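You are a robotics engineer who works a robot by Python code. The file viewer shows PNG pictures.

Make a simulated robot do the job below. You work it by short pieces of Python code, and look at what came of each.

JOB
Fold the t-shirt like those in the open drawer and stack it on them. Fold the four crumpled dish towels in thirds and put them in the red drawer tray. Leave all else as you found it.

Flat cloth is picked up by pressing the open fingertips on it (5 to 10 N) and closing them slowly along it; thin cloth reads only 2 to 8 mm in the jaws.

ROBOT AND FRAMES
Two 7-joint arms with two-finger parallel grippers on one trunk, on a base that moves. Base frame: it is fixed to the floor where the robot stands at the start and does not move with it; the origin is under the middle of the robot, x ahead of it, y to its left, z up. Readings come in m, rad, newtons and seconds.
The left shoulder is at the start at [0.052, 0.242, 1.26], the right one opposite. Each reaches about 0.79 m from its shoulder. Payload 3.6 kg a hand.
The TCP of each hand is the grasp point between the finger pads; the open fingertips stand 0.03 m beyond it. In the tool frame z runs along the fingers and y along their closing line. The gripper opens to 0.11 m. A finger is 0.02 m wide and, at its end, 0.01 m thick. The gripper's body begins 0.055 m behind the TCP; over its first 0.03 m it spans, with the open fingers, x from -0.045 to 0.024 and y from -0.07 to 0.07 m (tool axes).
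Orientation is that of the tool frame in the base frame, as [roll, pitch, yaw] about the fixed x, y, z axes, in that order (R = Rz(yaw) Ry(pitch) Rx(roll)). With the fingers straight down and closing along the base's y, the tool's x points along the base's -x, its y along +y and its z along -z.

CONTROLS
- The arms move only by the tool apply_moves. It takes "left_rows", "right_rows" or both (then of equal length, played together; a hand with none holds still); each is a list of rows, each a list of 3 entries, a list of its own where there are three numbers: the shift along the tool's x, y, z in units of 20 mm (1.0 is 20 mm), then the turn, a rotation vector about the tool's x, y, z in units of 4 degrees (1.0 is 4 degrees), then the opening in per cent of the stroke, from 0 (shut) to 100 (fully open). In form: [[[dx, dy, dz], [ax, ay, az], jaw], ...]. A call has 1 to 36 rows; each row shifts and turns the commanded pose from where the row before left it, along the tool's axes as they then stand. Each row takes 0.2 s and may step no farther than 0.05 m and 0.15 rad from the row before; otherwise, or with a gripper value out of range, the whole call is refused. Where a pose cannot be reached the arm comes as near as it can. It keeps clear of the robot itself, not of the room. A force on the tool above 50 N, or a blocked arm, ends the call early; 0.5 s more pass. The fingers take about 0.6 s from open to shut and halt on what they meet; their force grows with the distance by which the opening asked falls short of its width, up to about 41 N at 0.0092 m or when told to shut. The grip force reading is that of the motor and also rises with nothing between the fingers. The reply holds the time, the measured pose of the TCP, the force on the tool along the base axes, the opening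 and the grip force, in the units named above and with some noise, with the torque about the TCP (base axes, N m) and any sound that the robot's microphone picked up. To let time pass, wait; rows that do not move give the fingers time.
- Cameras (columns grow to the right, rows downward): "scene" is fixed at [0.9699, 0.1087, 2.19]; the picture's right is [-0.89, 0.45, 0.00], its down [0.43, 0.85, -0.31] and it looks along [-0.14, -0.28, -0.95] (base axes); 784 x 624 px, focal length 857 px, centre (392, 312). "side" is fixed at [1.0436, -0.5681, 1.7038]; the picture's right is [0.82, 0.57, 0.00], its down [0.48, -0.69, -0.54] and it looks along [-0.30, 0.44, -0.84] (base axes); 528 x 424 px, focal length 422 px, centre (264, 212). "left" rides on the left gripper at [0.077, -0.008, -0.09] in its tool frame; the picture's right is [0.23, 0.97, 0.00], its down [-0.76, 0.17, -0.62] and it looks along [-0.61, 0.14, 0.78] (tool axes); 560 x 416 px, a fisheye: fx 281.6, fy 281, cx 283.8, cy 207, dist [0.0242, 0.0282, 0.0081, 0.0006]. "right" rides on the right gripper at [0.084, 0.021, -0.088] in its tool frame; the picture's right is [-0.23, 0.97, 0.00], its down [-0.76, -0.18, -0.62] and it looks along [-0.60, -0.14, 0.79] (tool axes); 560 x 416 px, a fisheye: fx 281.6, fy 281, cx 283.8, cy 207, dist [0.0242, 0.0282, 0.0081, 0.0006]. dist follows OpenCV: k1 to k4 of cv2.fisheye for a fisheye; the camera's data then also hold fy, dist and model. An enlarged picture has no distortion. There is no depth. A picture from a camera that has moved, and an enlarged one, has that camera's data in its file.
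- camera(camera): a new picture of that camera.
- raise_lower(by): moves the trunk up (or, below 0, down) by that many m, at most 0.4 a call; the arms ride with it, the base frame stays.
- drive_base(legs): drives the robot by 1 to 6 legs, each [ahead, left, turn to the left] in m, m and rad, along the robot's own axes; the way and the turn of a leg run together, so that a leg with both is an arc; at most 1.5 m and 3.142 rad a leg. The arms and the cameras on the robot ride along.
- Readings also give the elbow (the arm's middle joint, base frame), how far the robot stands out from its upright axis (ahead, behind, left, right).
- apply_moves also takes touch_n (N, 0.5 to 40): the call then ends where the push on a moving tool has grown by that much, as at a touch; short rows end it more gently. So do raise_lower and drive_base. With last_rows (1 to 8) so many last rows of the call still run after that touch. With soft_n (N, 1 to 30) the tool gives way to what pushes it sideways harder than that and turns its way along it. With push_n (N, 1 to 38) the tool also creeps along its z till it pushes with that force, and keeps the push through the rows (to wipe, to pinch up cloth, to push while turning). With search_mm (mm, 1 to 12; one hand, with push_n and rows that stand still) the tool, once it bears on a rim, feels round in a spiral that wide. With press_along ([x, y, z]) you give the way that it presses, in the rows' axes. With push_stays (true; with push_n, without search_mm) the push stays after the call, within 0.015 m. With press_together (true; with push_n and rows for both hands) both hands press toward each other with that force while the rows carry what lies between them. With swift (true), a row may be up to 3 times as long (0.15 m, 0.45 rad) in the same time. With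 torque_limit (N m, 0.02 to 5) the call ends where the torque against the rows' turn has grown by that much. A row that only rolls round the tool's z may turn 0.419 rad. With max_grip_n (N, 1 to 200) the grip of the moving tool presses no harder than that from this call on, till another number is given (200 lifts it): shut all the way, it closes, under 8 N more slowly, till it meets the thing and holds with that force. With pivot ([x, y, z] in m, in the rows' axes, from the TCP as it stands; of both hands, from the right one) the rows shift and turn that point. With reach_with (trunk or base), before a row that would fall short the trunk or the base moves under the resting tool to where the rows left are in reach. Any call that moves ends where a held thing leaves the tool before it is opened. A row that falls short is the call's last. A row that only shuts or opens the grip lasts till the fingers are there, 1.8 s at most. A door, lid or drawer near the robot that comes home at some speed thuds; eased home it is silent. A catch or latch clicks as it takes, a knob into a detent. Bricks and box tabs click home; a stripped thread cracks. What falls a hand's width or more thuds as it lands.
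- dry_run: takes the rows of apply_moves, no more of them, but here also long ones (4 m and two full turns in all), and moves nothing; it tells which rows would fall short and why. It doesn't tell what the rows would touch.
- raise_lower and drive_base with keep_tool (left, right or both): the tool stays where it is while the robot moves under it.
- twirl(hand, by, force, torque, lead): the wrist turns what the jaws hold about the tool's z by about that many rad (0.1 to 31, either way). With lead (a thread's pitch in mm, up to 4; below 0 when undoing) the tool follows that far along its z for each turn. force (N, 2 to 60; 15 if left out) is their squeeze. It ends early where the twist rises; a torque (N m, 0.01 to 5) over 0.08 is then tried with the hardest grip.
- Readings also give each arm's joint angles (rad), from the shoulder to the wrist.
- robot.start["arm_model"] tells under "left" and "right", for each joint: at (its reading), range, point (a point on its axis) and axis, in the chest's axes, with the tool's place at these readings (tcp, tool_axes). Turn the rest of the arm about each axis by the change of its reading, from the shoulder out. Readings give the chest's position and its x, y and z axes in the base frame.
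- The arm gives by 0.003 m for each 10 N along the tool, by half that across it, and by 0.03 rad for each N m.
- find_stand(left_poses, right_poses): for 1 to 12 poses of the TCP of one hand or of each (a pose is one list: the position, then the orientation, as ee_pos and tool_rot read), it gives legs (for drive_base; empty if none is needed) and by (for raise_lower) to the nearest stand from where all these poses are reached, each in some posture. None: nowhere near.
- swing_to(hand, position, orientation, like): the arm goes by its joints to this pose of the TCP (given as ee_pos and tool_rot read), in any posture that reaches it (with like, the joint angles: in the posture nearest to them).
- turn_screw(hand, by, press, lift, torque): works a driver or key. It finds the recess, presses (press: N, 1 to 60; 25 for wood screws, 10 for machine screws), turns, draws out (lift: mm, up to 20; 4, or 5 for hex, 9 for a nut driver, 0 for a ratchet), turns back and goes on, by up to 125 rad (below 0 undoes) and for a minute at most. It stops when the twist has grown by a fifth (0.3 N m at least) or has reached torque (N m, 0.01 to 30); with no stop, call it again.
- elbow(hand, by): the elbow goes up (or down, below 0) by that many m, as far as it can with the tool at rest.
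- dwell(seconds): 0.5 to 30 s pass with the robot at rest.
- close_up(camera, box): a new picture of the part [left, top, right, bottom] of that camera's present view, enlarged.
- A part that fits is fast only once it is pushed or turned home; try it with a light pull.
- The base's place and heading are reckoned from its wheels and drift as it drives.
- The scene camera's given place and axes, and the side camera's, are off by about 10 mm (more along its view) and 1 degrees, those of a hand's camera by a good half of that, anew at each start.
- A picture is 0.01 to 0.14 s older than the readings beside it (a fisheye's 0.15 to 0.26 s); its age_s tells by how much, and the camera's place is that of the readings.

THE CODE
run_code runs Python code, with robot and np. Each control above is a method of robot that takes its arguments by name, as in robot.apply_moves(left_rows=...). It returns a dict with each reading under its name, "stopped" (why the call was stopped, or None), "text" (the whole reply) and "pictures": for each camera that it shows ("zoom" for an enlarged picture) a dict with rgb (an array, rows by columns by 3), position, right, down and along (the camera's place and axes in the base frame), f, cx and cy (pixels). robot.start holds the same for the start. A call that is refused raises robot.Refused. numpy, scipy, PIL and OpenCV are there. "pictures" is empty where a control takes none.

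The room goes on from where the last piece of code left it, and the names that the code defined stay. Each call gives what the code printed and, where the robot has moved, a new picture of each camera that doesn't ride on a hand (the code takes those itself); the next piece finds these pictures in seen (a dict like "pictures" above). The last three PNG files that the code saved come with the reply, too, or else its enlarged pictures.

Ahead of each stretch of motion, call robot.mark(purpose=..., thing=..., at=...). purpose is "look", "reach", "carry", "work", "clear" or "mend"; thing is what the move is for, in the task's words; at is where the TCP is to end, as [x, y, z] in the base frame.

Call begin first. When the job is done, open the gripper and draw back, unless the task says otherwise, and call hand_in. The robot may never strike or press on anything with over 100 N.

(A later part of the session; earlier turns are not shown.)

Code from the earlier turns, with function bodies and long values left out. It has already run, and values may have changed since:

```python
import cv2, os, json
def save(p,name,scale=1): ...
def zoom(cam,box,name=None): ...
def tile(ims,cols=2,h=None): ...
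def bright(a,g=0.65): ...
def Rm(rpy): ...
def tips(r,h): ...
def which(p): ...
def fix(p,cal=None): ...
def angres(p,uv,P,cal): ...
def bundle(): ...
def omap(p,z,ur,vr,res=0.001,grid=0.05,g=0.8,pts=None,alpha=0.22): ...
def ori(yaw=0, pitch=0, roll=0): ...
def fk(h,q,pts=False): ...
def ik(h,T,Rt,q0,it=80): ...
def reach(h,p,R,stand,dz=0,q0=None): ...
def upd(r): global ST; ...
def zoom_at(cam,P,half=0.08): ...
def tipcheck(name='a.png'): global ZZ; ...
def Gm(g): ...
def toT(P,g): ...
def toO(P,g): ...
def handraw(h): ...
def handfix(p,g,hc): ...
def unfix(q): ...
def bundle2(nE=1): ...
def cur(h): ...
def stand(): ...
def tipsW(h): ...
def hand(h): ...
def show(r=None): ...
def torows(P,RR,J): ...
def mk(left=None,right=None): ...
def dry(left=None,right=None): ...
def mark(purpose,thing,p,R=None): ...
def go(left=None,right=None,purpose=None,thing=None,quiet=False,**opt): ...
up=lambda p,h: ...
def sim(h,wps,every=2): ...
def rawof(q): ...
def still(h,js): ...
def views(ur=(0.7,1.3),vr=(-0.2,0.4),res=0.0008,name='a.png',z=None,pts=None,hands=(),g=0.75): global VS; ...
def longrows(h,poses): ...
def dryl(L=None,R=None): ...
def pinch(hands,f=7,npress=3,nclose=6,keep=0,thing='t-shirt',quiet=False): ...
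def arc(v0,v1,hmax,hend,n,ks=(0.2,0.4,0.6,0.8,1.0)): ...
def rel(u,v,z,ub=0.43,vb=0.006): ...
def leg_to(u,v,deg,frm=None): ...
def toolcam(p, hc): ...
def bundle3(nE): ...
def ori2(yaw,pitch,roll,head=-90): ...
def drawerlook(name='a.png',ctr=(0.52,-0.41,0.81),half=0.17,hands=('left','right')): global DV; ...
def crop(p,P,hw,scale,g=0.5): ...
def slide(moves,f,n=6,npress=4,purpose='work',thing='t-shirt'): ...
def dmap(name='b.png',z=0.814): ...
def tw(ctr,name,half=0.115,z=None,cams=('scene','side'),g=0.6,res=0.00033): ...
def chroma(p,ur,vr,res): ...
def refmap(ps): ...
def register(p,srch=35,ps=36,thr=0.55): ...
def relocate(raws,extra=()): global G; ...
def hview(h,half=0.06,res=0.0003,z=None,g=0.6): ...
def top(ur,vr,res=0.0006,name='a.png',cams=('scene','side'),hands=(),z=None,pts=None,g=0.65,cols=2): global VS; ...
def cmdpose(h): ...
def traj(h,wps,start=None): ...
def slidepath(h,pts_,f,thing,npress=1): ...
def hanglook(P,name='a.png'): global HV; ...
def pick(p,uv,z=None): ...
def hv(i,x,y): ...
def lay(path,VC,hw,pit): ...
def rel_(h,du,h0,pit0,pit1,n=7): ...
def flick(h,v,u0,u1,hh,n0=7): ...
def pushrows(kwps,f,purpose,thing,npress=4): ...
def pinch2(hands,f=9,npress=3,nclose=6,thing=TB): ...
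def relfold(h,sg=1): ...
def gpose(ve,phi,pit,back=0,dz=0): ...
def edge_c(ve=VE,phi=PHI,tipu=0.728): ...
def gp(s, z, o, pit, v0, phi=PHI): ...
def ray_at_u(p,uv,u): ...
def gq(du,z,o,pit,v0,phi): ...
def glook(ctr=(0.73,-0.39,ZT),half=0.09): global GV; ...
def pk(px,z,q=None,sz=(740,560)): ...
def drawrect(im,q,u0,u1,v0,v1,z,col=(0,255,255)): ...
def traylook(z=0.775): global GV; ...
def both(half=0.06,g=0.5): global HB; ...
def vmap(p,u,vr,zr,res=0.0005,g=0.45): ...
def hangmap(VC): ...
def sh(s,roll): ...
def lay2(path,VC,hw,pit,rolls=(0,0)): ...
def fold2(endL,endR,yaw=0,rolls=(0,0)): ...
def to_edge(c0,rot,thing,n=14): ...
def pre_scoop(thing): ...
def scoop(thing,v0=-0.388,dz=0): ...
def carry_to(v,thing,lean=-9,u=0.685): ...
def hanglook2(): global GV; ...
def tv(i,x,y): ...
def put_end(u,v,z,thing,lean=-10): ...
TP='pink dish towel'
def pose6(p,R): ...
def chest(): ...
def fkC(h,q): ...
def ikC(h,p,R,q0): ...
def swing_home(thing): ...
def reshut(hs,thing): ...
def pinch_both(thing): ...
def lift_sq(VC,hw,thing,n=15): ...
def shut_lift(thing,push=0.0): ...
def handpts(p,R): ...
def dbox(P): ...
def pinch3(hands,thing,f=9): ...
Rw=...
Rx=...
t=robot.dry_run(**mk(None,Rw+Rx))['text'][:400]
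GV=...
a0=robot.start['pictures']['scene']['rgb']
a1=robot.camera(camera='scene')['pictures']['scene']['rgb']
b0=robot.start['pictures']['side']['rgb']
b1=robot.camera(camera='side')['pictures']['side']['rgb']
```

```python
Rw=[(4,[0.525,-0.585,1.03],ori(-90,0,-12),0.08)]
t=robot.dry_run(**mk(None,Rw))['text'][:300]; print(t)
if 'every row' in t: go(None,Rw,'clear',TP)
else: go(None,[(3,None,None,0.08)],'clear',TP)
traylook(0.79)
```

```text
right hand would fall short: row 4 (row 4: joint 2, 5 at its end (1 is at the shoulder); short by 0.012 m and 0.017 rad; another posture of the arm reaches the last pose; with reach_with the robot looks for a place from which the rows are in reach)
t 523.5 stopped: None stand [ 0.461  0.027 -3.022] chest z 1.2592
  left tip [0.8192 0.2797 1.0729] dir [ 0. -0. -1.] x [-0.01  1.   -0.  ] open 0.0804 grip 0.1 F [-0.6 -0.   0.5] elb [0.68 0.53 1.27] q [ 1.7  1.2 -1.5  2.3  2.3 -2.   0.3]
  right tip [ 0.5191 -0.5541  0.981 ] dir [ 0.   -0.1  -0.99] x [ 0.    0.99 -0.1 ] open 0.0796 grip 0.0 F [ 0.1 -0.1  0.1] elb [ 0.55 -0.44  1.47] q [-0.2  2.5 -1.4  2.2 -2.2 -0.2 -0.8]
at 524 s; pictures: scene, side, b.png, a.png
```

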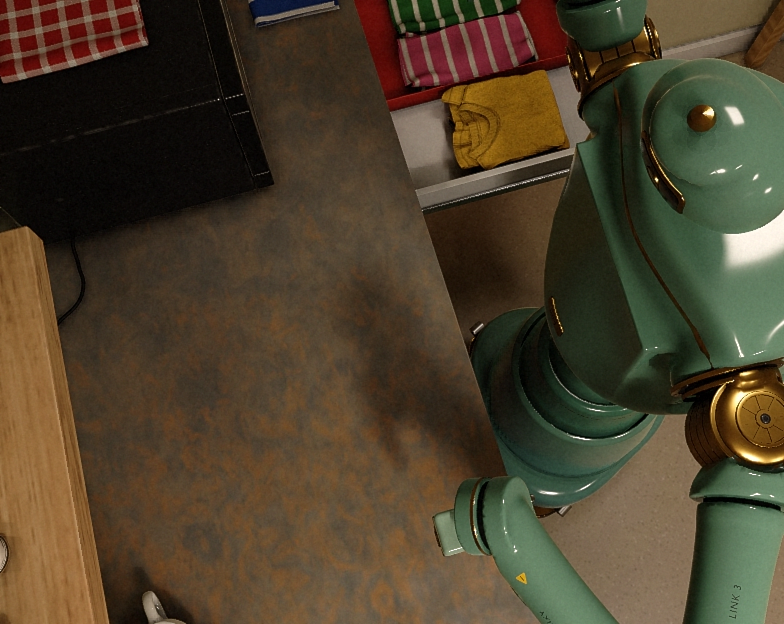

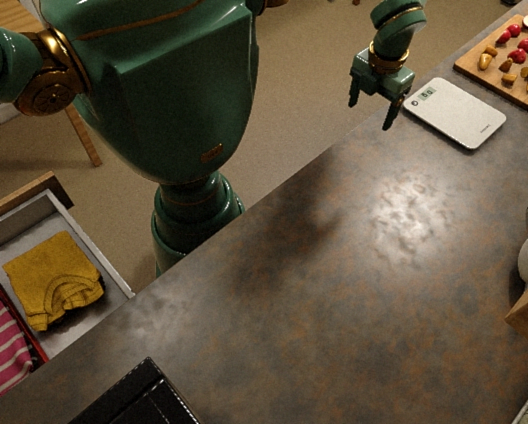

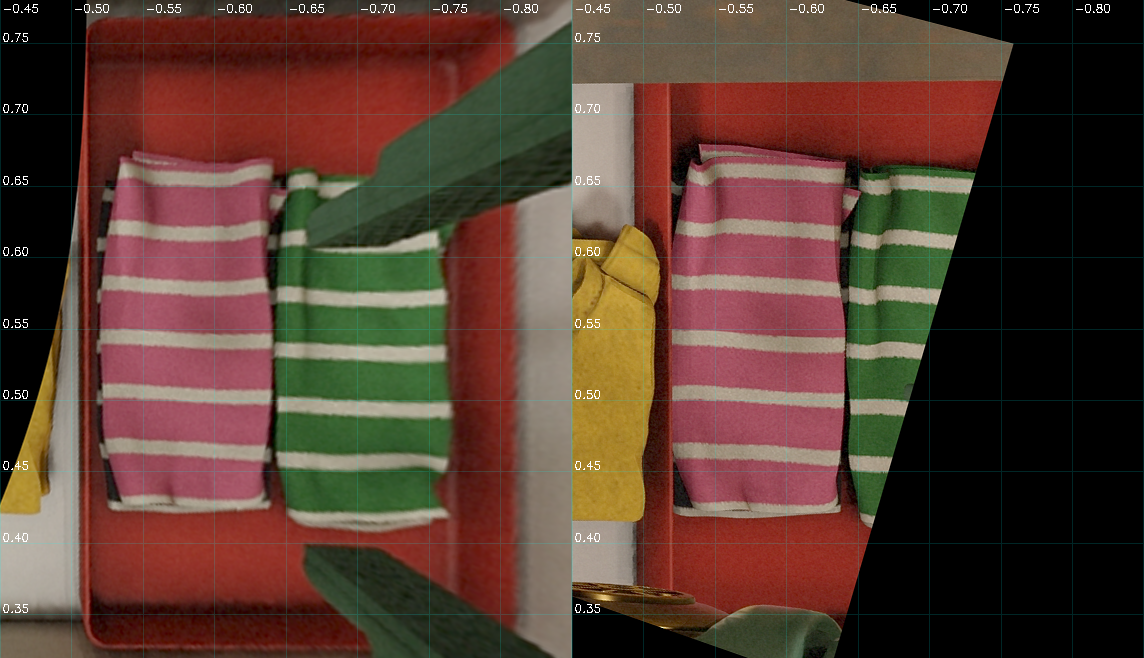

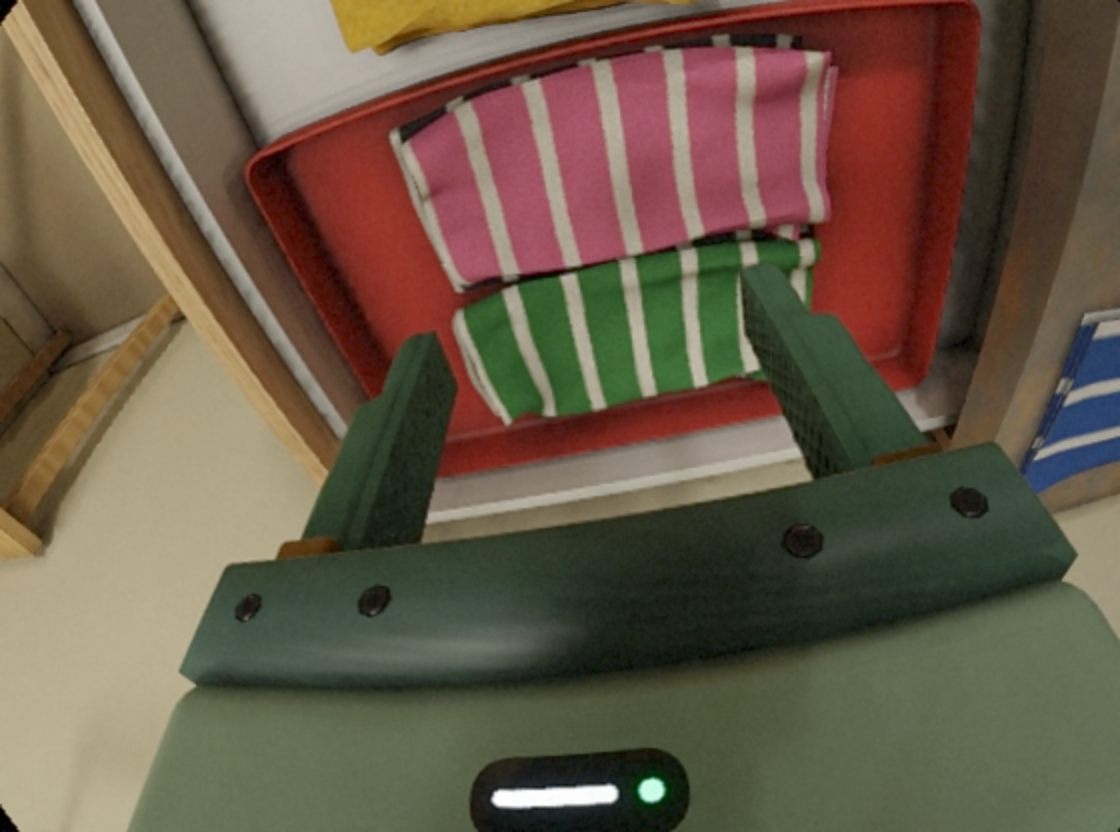

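Request:
hand_in()

```text
Handed in.
```

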